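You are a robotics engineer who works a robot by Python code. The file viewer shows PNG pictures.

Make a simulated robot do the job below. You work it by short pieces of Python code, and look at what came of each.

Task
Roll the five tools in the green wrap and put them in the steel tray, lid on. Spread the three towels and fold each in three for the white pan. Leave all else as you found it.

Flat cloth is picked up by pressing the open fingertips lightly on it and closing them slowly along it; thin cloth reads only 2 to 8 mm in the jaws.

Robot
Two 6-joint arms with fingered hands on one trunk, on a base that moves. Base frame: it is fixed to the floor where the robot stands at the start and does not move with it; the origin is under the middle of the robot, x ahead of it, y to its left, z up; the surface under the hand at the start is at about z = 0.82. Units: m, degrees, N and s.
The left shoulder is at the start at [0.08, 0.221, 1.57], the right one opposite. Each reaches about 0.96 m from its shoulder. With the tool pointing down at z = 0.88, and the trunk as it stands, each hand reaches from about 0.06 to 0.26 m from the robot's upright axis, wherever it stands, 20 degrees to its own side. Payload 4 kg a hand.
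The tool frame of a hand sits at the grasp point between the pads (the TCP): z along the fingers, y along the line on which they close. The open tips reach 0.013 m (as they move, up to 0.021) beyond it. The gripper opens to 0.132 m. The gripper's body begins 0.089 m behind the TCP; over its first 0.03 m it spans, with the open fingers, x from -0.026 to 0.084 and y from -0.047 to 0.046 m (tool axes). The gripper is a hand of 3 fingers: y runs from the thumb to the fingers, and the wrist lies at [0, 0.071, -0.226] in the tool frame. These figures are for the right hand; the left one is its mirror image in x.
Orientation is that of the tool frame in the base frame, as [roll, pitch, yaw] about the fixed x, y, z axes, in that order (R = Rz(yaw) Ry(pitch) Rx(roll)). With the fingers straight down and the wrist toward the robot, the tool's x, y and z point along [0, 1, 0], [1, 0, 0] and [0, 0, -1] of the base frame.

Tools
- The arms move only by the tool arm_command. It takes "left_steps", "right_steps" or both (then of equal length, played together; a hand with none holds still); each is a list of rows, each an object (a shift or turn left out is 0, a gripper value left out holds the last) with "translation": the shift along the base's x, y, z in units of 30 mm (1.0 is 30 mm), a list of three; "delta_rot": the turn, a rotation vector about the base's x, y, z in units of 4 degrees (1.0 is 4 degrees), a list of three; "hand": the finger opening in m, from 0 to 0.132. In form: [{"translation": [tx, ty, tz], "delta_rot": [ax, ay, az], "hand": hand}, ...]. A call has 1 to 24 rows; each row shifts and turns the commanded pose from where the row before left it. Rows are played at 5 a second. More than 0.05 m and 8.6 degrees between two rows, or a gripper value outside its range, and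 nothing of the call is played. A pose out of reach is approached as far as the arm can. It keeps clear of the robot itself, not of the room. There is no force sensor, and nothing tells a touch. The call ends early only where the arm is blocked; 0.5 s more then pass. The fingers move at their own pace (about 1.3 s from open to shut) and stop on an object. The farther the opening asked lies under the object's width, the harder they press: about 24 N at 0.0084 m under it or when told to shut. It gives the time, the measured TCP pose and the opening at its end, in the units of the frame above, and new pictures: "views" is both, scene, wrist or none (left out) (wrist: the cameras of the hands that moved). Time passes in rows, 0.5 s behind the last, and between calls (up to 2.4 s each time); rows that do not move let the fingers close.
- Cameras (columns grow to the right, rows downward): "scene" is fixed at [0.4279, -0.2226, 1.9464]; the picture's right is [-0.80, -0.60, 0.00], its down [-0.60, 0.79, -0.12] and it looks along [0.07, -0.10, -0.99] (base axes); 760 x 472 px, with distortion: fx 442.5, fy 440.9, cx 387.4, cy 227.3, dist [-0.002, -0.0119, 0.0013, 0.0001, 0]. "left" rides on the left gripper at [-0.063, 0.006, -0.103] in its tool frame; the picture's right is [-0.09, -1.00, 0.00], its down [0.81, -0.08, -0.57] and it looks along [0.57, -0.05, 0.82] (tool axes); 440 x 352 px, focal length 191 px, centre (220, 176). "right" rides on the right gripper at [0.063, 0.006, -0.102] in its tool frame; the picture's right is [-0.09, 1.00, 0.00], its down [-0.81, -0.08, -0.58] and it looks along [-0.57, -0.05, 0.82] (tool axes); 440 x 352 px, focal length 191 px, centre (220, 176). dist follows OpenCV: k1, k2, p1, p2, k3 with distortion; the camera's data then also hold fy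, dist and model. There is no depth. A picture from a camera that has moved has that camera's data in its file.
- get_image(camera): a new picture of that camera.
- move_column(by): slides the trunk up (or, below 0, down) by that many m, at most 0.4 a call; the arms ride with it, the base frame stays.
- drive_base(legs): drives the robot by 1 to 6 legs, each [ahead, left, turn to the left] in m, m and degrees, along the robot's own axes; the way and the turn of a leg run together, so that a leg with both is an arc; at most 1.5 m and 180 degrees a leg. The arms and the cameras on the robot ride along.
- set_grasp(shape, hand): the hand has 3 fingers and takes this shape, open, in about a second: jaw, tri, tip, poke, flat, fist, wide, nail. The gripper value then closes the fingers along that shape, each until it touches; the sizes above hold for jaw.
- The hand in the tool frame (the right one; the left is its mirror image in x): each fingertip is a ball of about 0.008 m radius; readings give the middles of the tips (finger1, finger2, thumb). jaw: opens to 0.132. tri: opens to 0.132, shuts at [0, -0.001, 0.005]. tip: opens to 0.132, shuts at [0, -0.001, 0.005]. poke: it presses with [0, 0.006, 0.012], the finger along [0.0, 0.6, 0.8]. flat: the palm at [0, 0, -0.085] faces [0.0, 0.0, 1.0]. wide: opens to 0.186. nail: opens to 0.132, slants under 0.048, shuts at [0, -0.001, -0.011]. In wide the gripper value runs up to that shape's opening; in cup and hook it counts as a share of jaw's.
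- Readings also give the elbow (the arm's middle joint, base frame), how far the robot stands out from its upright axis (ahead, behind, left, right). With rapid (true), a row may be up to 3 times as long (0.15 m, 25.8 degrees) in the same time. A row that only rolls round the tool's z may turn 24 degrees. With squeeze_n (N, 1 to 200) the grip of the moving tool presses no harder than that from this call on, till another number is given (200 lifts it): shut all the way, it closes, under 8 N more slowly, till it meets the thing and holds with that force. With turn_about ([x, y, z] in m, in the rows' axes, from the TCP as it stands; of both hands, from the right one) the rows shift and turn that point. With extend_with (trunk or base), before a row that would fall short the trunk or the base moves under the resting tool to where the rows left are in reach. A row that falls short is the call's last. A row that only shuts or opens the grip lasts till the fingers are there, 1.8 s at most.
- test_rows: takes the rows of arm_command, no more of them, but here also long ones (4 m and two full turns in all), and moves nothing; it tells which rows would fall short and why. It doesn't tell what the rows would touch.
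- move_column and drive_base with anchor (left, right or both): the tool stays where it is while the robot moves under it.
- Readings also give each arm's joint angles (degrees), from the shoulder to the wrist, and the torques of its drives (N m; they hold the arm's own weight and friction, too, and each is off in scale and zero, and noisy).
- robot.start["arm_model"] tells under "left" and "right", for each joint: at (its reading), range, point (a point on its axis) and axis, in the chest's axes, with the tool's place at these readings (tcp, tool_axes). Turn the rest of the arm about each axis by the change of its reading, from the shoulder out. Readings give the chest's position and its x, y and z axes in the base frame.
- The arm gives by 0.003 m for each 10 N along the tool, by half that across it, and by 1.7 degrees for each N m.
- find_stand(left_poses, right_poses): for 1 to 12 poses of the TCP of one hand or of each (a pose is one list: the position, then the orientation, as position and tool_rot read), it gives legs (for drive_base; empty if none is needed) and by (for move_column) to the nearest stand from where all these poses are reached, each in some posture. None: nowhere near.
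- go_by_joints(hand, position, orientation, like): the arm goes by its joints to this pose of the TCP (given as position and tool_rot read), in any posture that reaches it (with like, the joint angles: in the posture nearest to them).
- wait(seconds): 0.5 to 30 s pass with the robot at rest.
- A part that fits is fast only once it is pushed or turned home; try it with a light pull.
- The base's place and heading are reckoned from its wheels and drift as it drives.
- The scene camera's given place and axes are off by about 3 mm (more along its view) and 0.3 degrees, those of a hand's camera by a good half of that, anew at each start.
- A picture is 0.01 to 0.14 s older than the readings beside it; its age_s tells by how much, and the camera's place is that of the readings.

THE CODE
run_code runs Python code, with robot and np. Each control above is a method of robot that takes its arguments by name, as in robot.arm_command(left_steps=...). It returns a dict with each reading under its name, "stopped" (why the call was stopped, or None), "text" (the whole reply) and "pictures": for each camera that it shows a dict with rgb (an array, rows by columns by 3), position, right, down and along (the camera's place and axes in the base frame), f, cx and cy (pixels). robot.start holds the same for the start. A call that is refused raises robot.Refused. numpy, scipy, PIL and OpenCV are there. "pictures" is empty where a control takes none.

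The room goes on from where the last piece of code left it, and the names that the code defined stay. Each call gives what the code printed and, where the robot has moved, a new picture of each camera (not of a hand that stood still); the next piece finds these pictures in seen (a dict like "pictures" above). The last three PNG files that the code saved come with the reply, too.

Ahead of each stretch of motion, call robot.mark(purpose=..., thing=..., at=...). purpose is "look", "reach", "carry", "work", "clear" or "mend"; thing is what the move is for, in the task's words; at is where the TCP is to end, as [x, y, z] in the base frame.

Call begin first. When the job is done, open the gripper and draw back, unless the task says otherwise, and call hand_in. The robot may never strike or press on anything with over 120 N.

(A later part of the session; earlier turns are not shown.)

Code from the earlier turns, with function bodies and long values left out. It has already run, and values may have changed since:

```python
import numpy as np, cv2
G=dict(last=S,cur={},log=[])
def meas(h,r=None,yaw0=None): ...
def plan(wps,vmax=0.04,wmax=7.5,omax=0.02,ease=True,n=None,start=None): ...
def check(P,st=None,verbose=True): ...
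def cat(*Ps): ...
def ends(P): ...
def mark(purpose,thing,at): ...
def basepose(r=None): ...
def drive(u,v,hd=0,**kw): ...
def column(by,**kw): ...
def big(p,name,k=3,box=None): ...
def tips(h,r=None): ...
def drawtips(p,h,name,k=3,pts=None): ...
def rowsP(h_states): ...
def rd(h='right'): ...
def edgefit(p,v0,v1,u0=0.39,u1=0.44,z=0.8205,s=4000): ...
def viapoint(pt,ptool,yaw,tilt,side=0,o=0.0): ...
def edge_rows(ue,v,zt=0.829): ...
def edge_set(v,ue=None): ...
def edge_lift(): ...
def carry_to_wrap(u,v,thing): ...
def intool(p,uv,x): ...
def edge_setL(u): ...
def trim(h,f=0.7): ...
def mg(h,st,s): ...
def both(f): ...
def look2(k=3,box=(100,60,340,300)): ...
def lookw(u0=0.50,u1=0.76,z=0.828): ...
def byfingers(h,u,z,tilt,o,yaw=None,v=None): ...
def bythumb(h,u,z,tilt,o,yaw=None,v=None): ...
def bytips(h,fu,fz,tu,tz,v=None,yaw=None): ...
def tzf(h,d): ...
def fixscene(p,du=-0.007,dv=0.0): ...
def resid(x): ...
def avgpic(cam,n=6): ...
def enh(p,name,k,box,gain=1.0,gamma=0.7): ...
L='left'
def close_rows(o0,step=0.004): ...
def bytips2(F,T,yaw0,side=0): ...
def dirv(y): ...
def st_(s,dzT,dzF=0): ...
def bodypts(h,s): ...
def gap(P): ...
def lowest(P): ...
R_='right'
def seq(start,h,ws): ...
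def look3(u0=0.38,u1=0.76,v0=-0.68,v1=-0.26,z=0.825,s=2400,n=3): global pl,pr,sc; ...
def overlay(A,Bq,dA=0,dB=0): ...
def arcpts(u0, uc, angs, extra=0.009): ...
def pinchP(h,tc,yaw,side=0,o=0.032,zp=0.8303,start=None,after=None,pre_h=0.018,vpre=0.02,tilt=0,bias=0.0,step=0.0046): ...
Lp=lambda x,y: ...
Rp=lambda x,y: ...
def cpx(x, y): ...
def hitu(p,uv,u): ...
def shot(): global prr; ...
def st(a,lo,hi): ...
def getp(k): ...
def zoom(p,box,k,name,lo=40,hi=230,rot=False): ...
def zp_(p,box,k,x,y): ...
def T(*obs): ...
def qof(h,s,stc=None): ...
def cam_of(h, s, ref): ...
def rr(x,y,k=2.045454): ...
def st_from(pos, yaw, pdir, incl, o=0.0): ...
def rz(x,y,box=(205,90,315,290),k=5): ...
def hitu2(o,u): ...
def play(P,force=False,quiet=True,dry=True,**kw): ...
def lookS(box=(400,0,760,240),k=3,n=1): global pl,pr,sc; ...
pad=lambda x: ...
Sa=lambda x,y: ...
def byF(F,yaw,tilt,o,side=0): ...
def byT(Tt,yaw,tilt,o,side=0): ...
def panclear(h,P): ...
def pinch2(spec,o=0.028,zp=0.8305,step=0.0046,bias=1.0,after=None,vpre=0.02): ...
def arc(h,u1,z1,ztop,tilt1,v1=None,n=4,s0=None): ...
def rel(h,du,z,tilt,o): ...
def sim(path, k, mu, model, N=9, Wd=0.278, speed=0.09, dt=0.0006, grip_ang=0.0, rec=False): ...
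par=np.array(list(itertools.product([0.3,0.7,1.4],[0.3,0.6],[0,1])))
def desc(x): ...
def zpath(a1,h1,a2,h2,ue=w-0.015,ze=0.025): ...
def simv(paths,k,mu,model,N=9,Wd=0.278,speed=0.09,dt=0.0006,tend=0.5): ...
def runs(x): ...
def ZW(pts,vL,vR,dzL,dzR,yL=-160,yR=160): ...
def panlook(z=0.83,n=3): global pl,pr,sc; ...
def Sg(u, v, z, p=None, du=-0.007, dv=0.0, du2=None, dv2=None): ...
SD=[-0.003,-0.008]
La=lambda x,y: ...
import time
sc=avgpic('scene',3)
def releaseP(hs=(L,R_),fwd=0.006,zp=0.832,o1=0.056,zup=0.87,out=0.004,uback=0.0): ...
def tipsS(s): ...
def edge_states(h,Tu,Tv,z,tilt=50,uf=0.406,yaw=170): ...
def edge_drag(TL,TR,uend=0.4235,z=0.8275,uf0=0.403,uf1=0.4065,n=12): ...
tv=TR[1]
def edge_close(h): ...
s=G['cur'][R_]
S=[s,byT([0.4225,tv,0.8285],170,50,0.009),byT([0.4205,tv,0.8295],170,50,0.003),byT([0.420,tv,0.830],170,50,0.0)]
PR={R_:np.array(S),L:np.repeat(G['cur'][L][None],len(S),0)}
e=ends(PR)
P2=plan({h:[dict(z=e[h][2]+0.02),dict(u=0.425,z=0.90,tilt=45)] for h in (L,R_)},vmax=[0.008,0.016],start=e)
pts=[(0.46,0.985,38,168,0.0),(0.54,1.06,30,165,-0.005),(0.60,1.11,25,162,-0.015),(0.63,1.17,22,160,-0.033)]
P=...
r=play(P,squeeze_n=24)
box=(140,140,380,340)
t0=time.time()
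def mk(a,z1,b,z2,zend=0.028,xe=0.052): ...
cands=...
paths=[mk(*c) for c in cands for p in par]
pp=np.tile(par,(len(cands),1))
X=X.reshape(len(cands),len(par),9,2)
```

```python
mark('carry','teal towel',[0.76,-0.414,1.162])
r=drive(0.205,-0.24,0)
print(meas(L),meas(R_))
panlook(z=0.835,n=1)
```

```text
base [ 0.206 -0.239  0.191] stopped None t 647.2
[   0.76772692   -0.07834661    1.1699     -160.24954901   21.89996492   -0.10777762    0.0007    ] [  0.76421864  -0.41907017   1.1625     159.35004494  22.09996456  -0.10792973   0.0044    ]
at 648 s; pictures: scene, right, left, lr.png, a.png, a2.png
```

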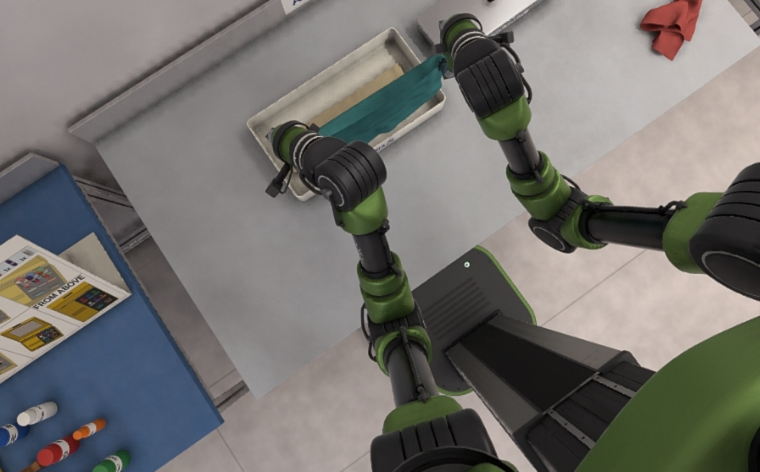

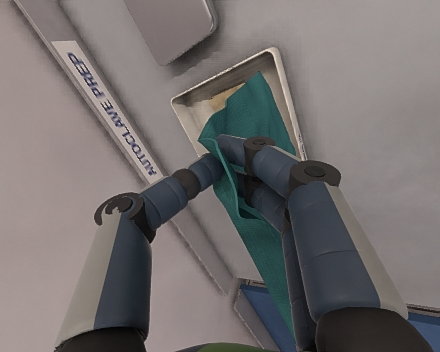

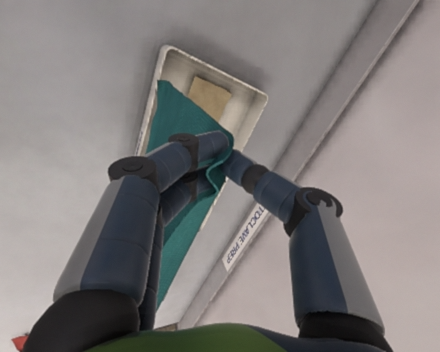

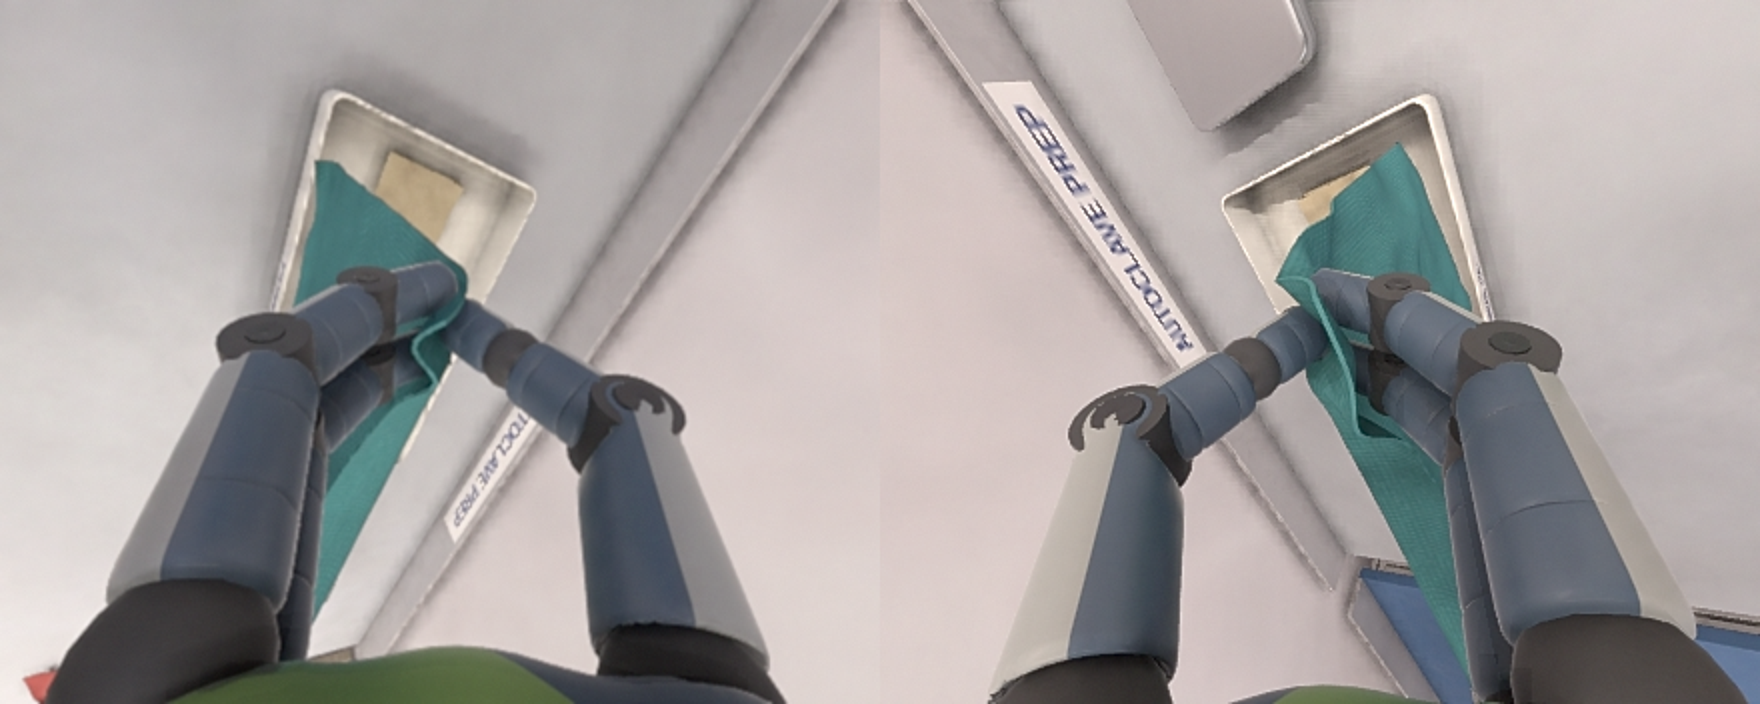

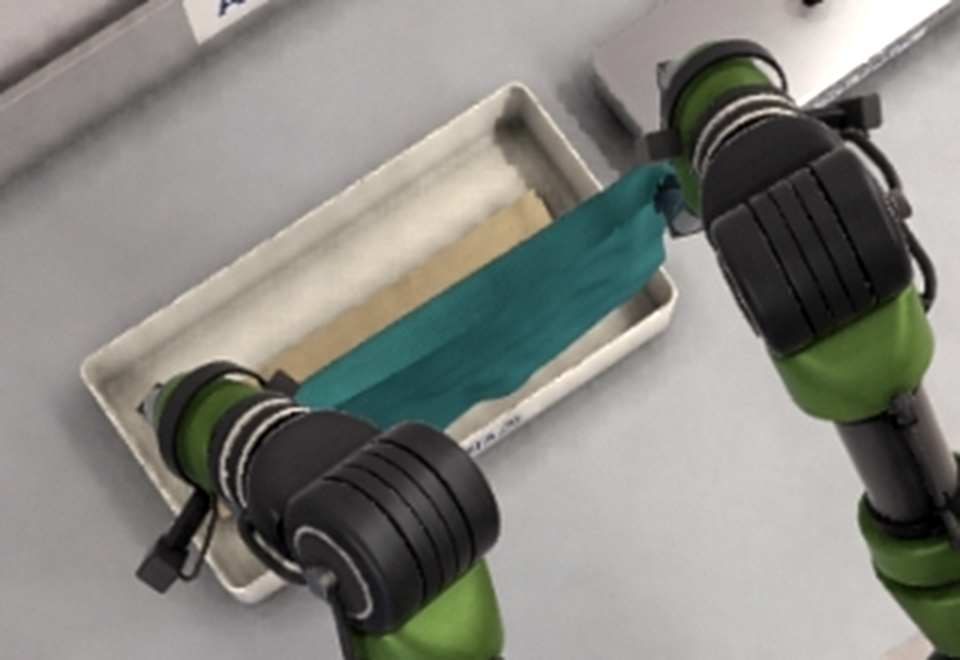

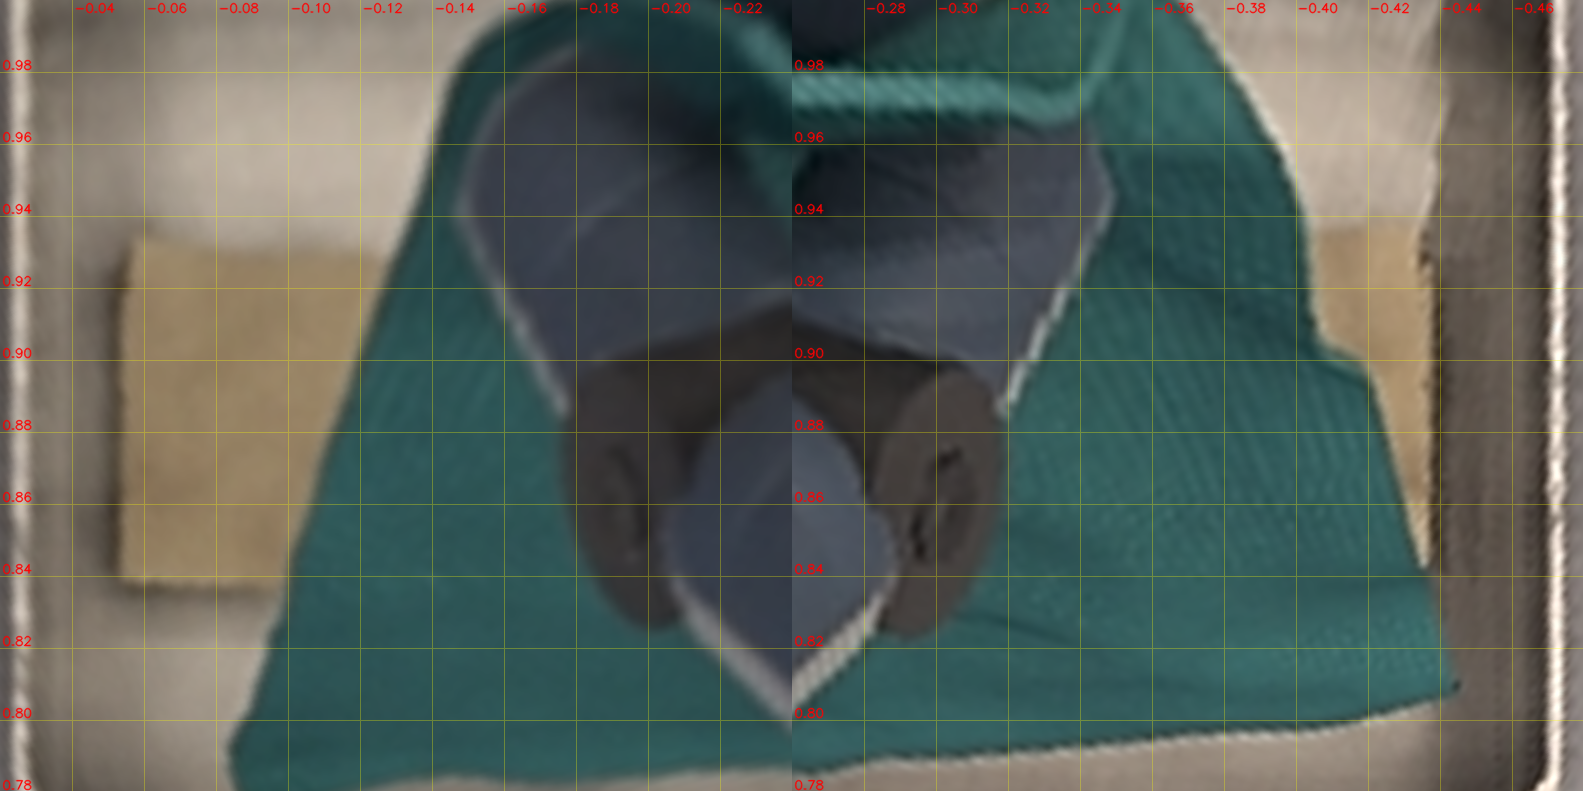

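```python
zf=0.835; vL,vR=-0.071,-0.411; dzL,dzR=0.003,-0.004; U0=0.927
pts=[(0.87,0.315,24),(0.948,0.275,26),(0.945,0.256,26),(U0-0.010,0.244,26),(U0-0.051,0.204,25),(U0-0.085,0.172,24)]
P=plan(ZW(pts,vL,vR,dzL,dzR),vmax=[0.025,0.02,0.008,0.012,0.014,0.014])
P2=plan(ZW([(U0-0.03,0.124,24),(U0+0.024,0.072,24),(U0-0.012,0.066,24),(U0-0.038,0.05,22),(U0-0.056,0.028,20)],vL,vR,dzL,dzR),vmax=0.014,start=ends(P))
print(check(P),check(P2),len(P[L]))
mark('work','teal towel',list(P[R_][-1][:3]))
r=play(P,squeeze_n=24)
print(meas(L),meas(R_))
panlook(z=0.838,n=1)
```

```text
left rows 23 margin 15 at 0 max joint step 5 end q [-15, 9, 102, -38, -57, -141]
right rows 23 margin 14 at 0 max joint step 5 end q [-14, 8, 101, -37, -56, -141]
left rows 19 margin 31 at 0 max joint step 5 end q [-13, 14, 72, -46, -40, -124]
right rows 19 margin 31 at 0 max joint step 5 end q [-12, 14, 71, -47, -39, -123]
14.595062760416312 31.94302517957712 24
[   0.84114928   -0.07242993    1.0098     -160.2093493    24.2           0.            0.        ] [  0.84191475  -0.4120649    1.0048     159.9906507   24.           0.           0.0044    ]
at 655 s; pictures: scene, right, left, lr.png, a.png, a2.png
```

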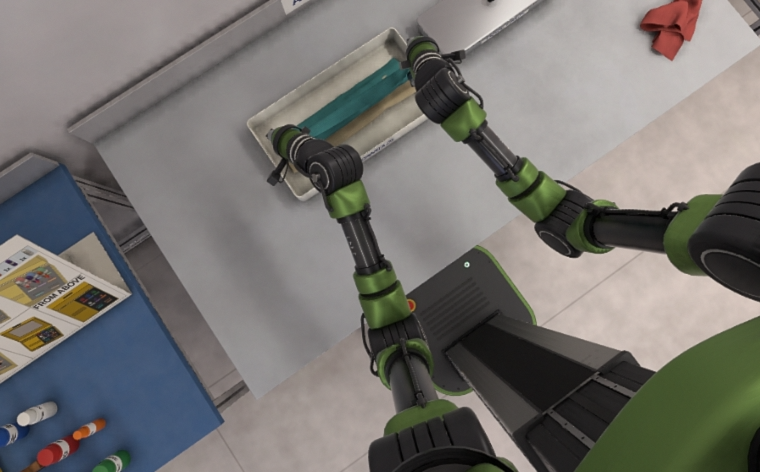

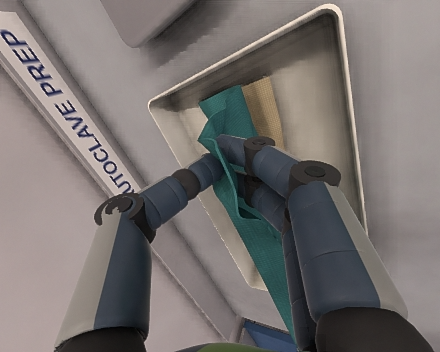

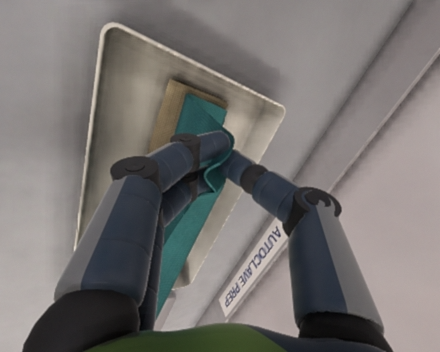

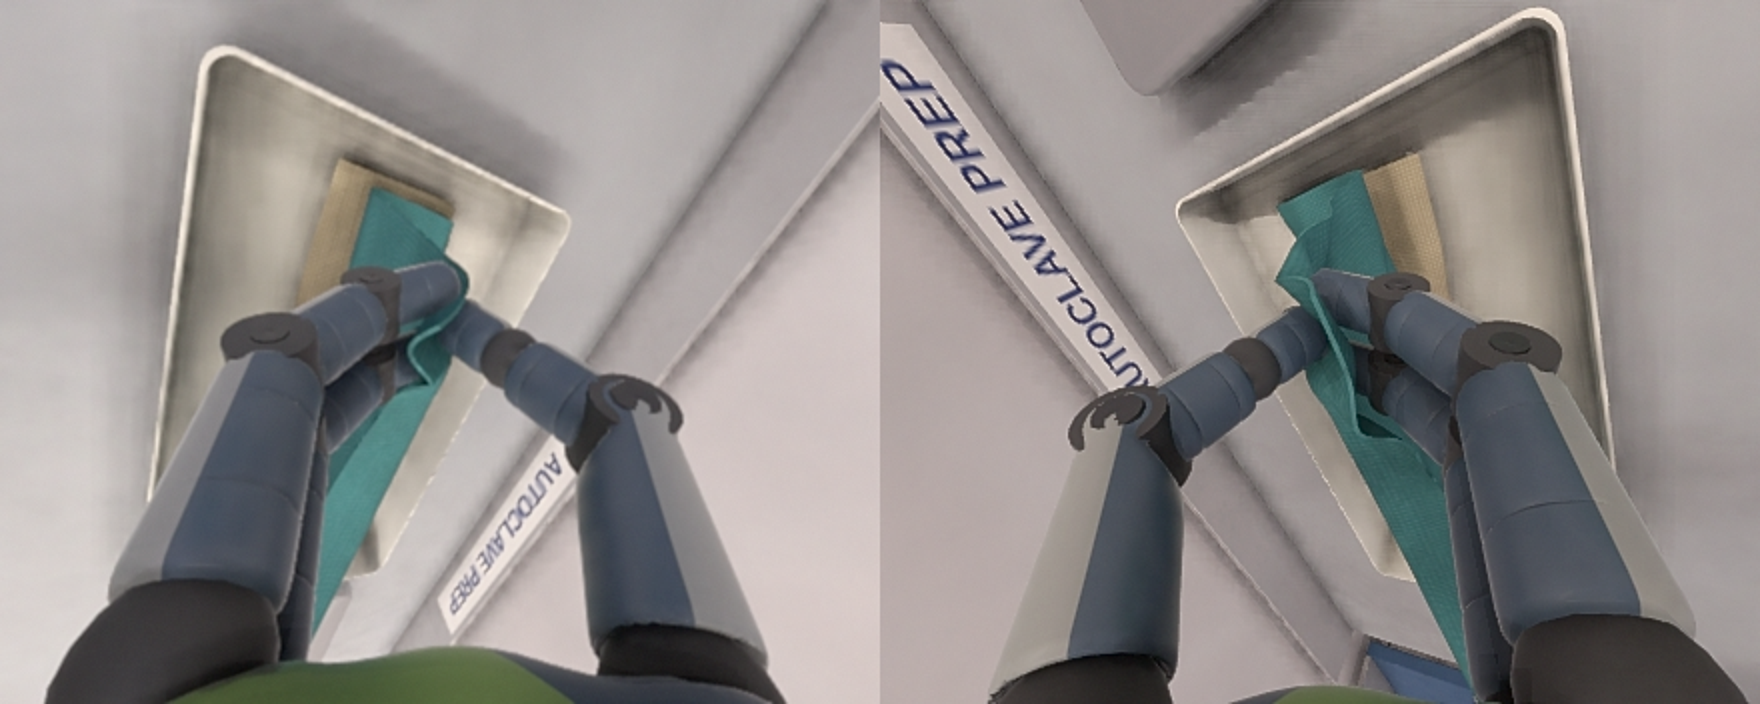

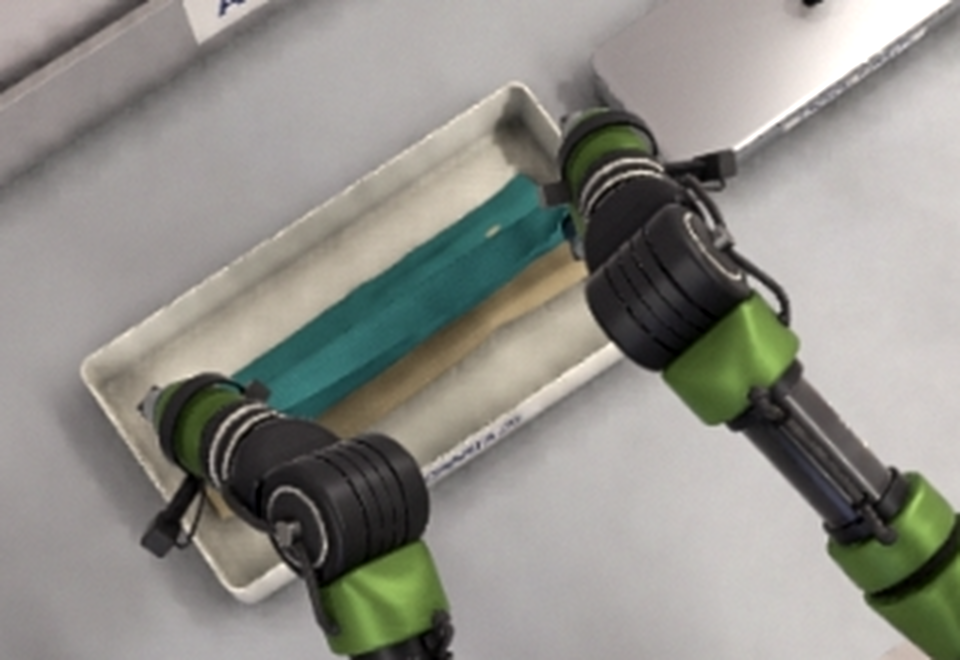

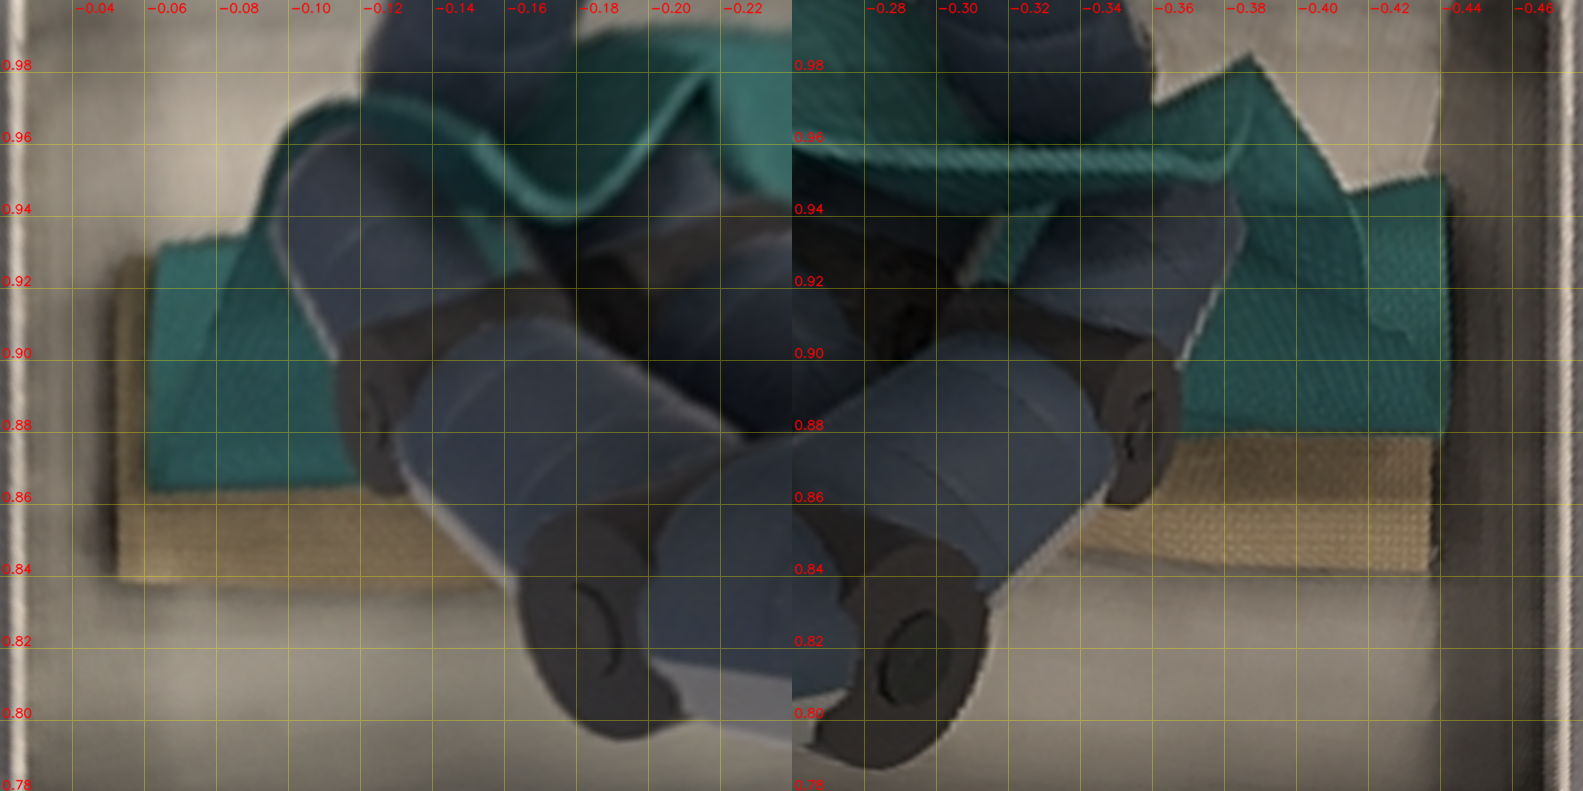

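```python
ws=ZW([(U0-0.098,0.164,23)],vL+0.003,vR+0.003,dzL,dzR); ws[R_][0][0]-=0.006
P=plan(ws,vmax=0.008)
P2=plan(ZW([(U0-0.06,0.142,22),(U0-0.02,0.112,20)],vL+0.003,vR+0.003,dzL,dzR),vmax=0.014,start=ends(P))
P=cat(P,P2);print(check(P))
mark('work','teal towel',list(P[R_][-1][:3]))
r=play(P,squeeze_n=24)
print(meas(L),meas(R_))
panlook(z=0.838,n=1)
```

```text
left rows 13 margin 31 at 4 max joint step 4 end q [-12, 19, 79, -37, -49, -136]
right rows 13 margin 31 at 0 max joint step 4 end q [-11, 18, 78, -38, -48, -136]
31.34619256742141
[   0.90500763   -0.06976127    0.9492     -160.04614211   20.19996789   -0.10655379    0.        ] [  0.90716691  -0.40883297   0.9447     159.95445123  19.89996841  -0.10635037   0.0044    ]
at 660 s; pictures: scene, right, left, lr.png, a.png, a2.png
```

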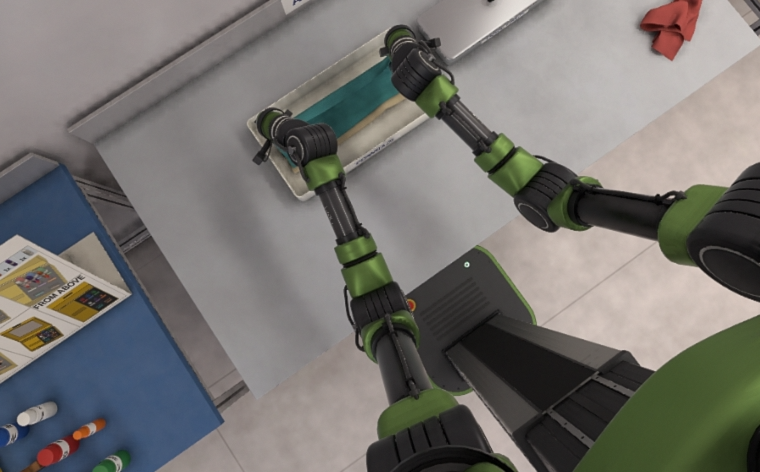

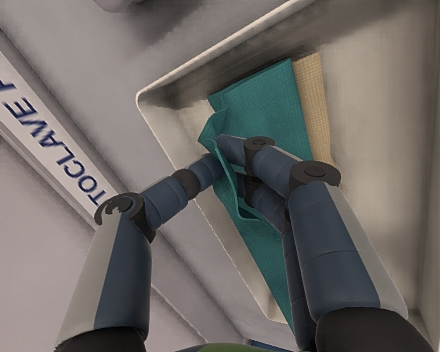

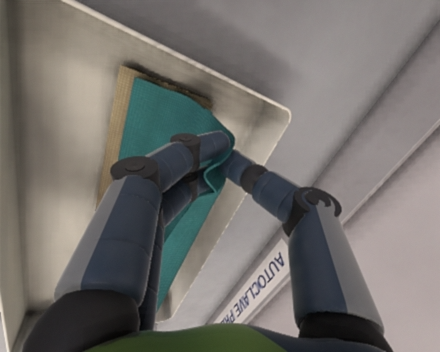

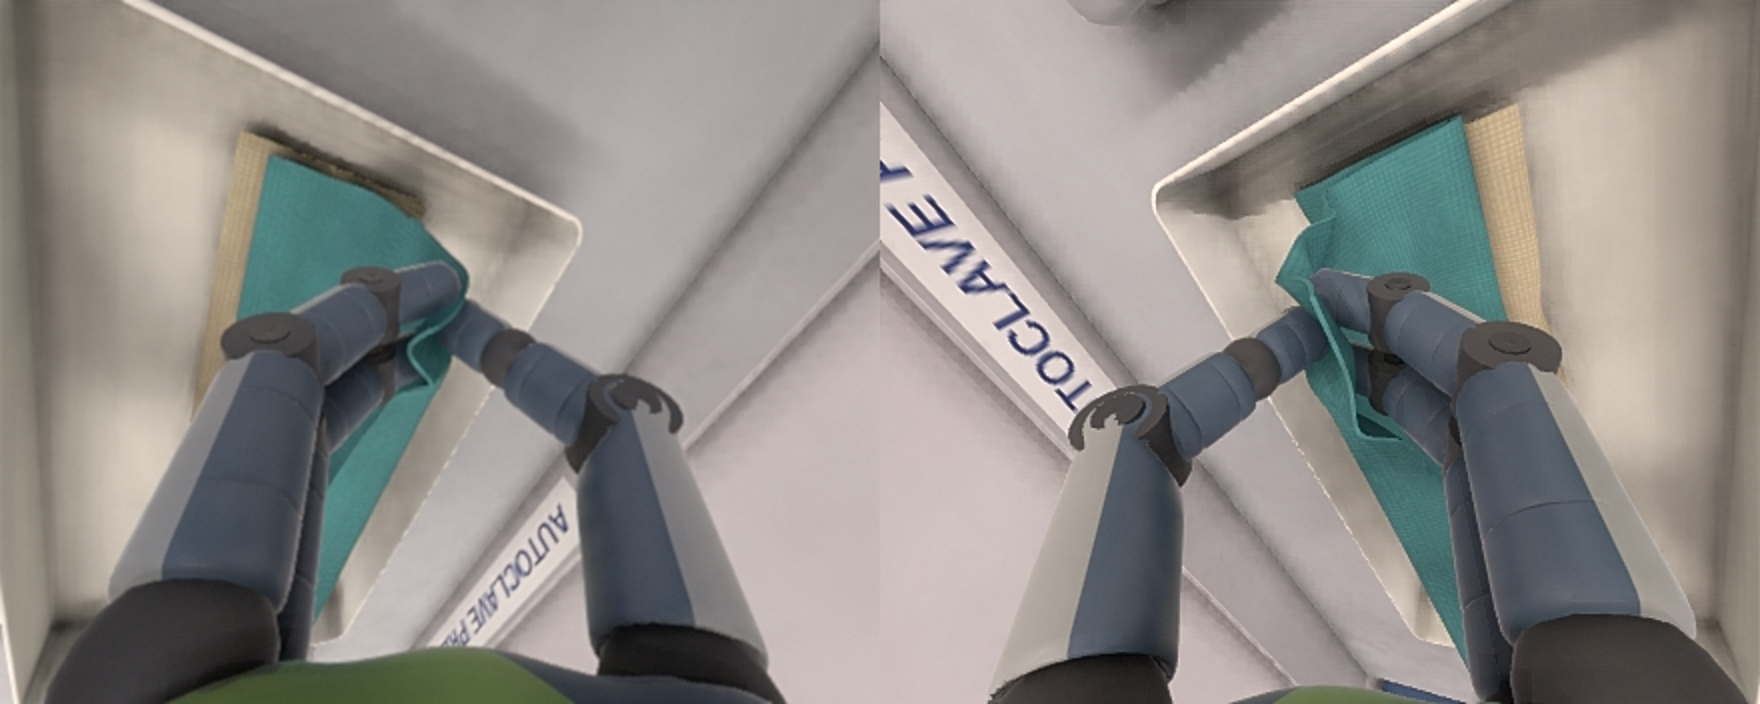

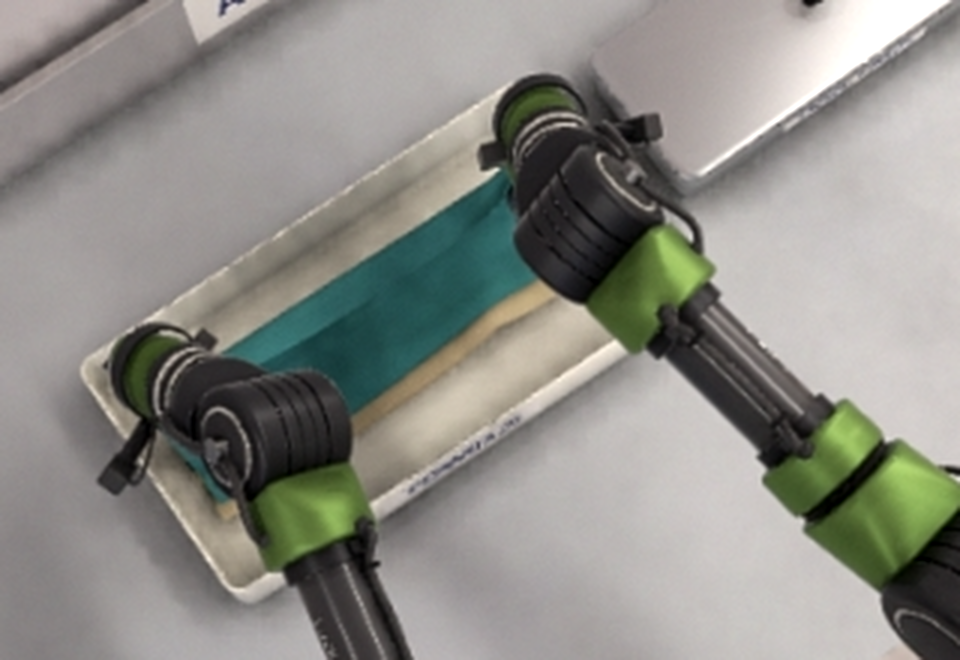

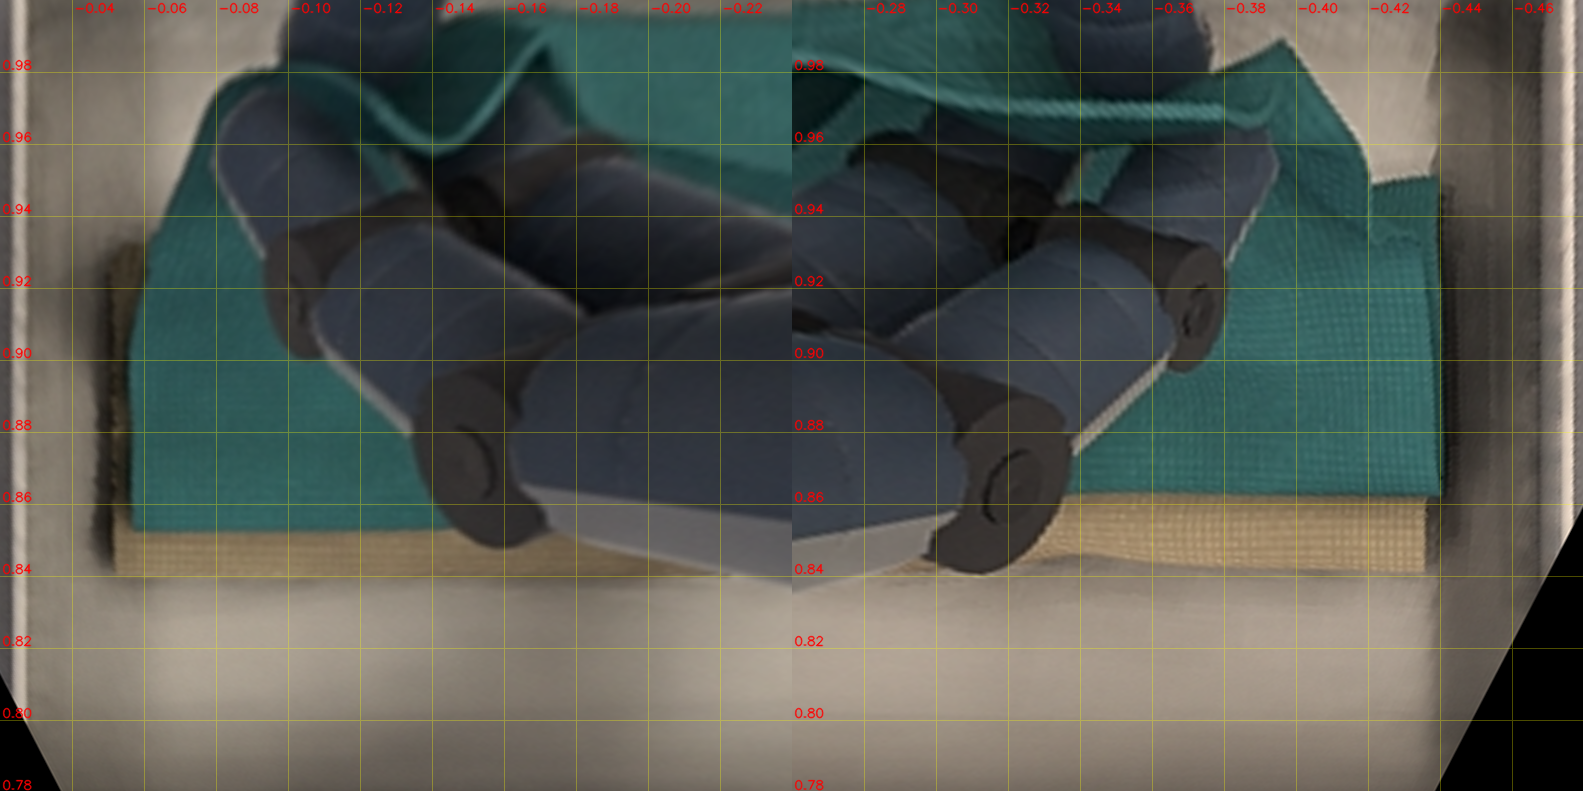

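```python
vL,vR=-0.068,-0.408
def ZW2(pts,du=0.010):
    ws=ZW(pts,vL,vR,dzL,dzR)
    for w in ws[R_]: w[0]+=du
    return ws
P=plan(ZW2([(0.938,0.092,18),(0.961,0.075,17)]),vmax=0.012)
print(check(P))
mark('work','teal towel',list(P[R_][-1][:3]))
r=play(P,squeeze_n=24)
print(meas(L),meas(R_))
panlook(z=0.842,n=1)
```

```text
left rows 8 margin 36 at 0 max joint step 4 end q [-10, 30, 56, -40, -41, -130]
right rows 8 margin 36 at 0 max joint step 5 end q [-10, 32, 51, -42, -39, -128]
35.80678678928035
[   0.95908883   -0.06841071    0.913      -160.14820331   16.99989328    0.20913827    0.        ] [  0.97082177  -0.40938899   0.9063     160.0214147   17.09997315   0.10462515   0.0044    ]
at 665 s; pictures: scene, right, left, lr.png, a.png, a2.png
```

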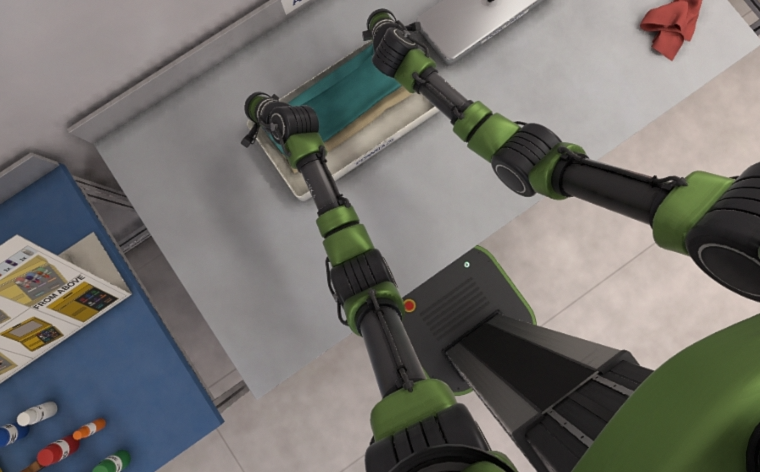

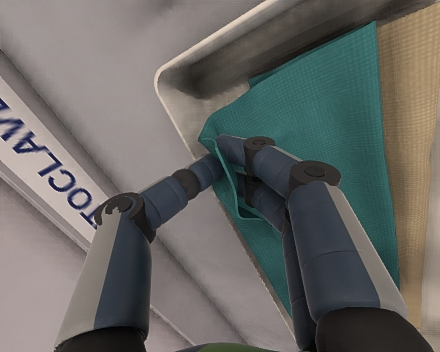

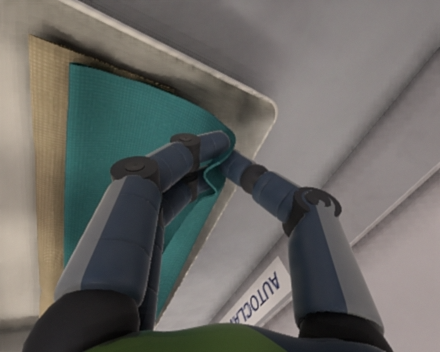

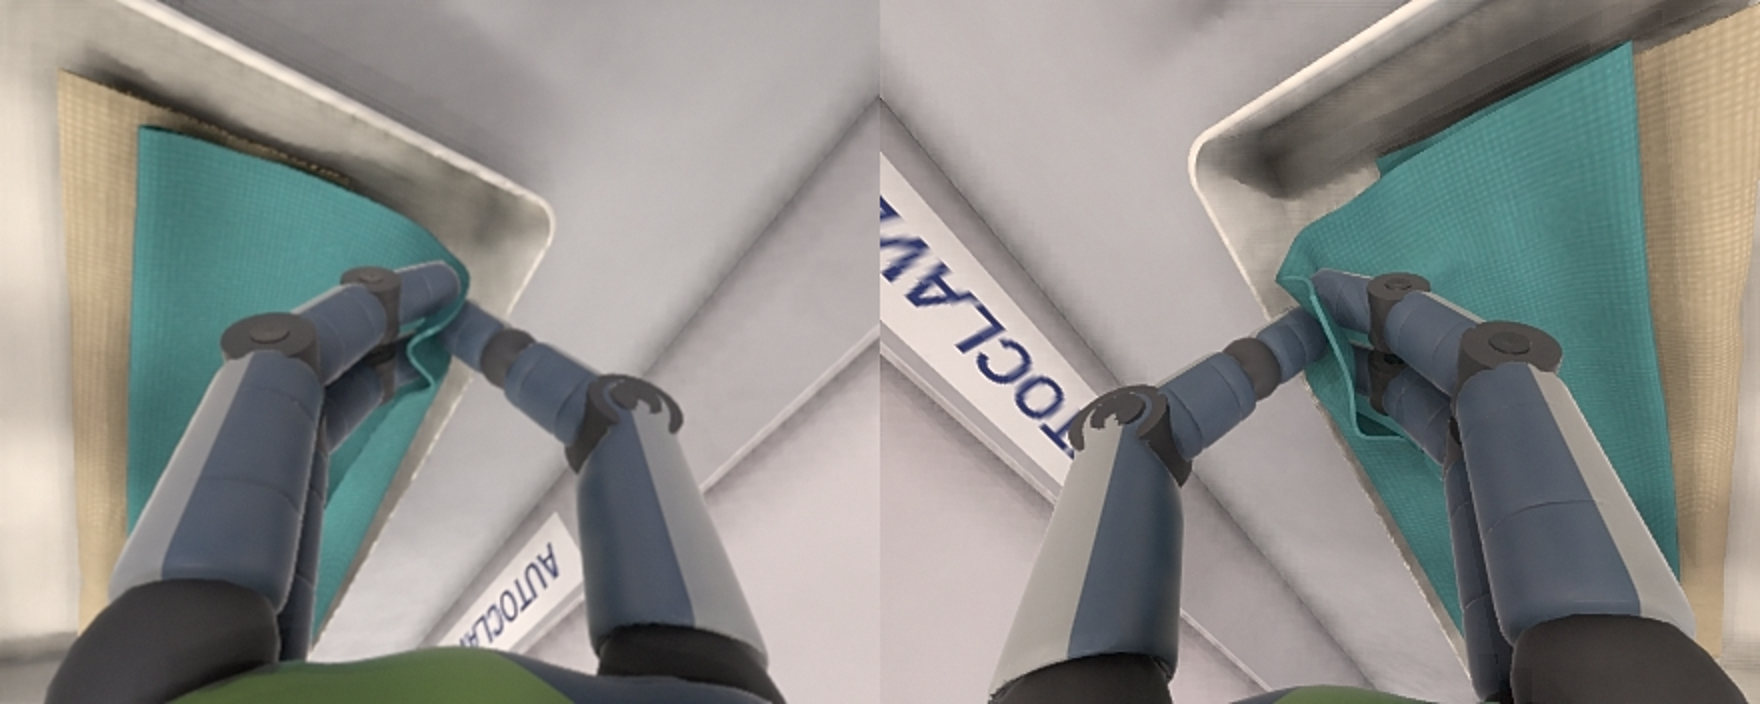

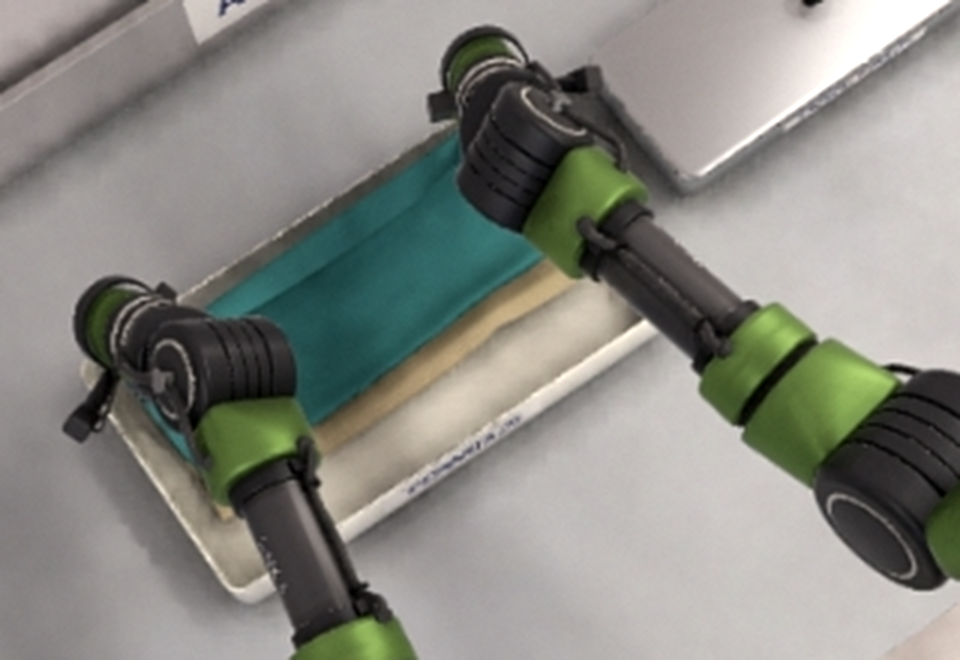

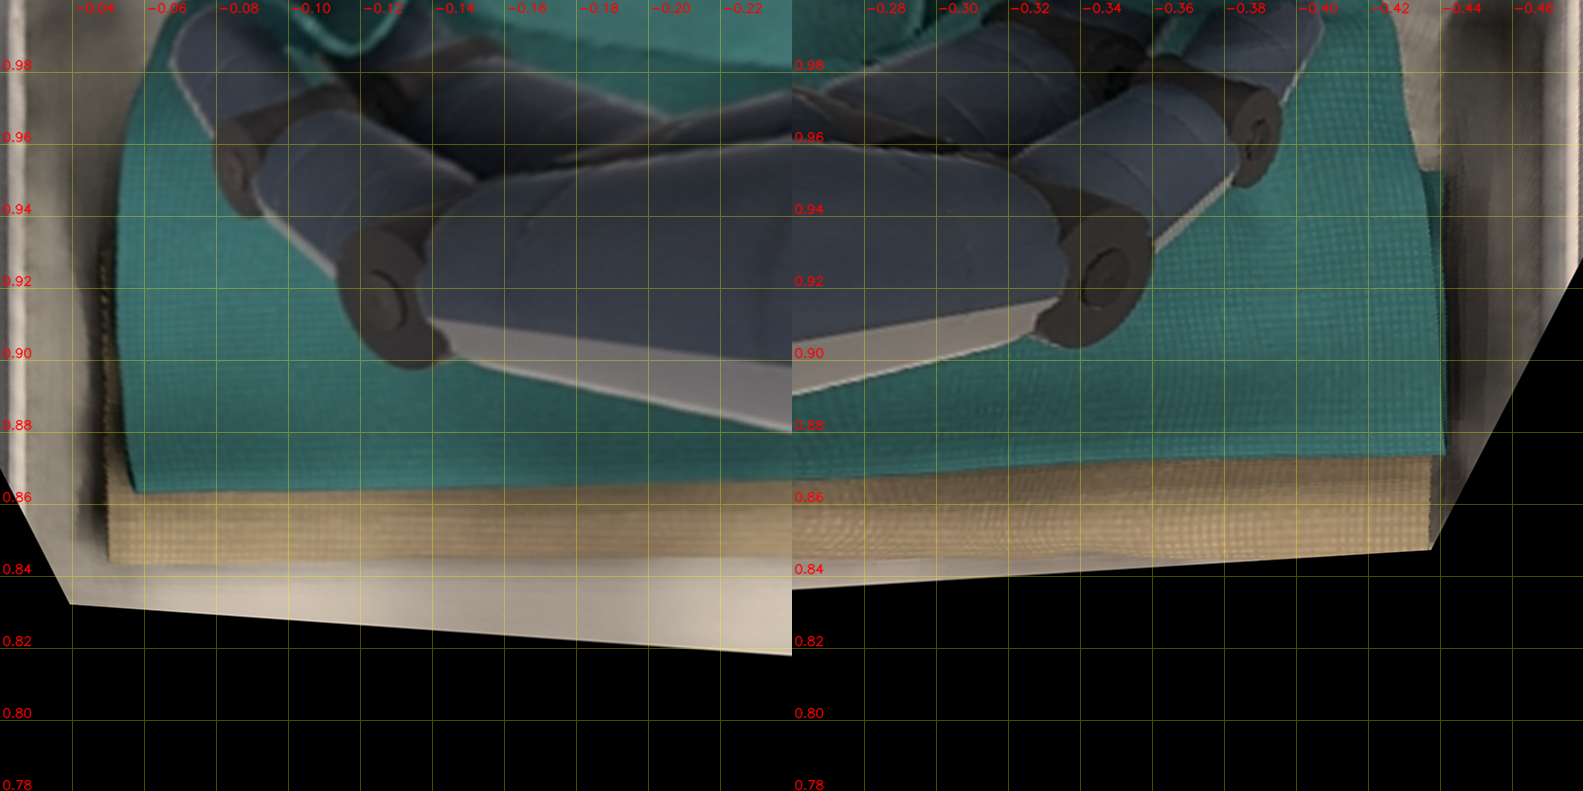

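```python
P=plan(ZW2([(0.958,0.067,19),(0.938,0.062,24),(0.912,0.051,30),(0.894,0.036,35)]),vmax=0.009)
print(check(P),len(P[L]))
mark('work','teal towel',list(P[R_][-1][:3]))
r=play(P,squeeze_n=24)
print(meas(L),meas(R_))
panlook(z=0.842,n=2)
```

```text
left rows 10 margin 42 at 0 max joint step 6 end q [-15, 13, 68, -78, -34, -95]
right rows 10 margin 44 at 0 max joint step 6 end q [-14, 14, 64, -80, -34, -91]
43.770071582340535 11
[   0.89195684   -0.06752363    0.8732     -160.1093493    34.8           0.            0.        ] [  0.90343869  -0.40805812   0.8667     159.96067139  34.9999389    0.1220774    0.0038    ]
at 668 s; pictures: scene, right, left, lr.png, a.png, a2.png
```

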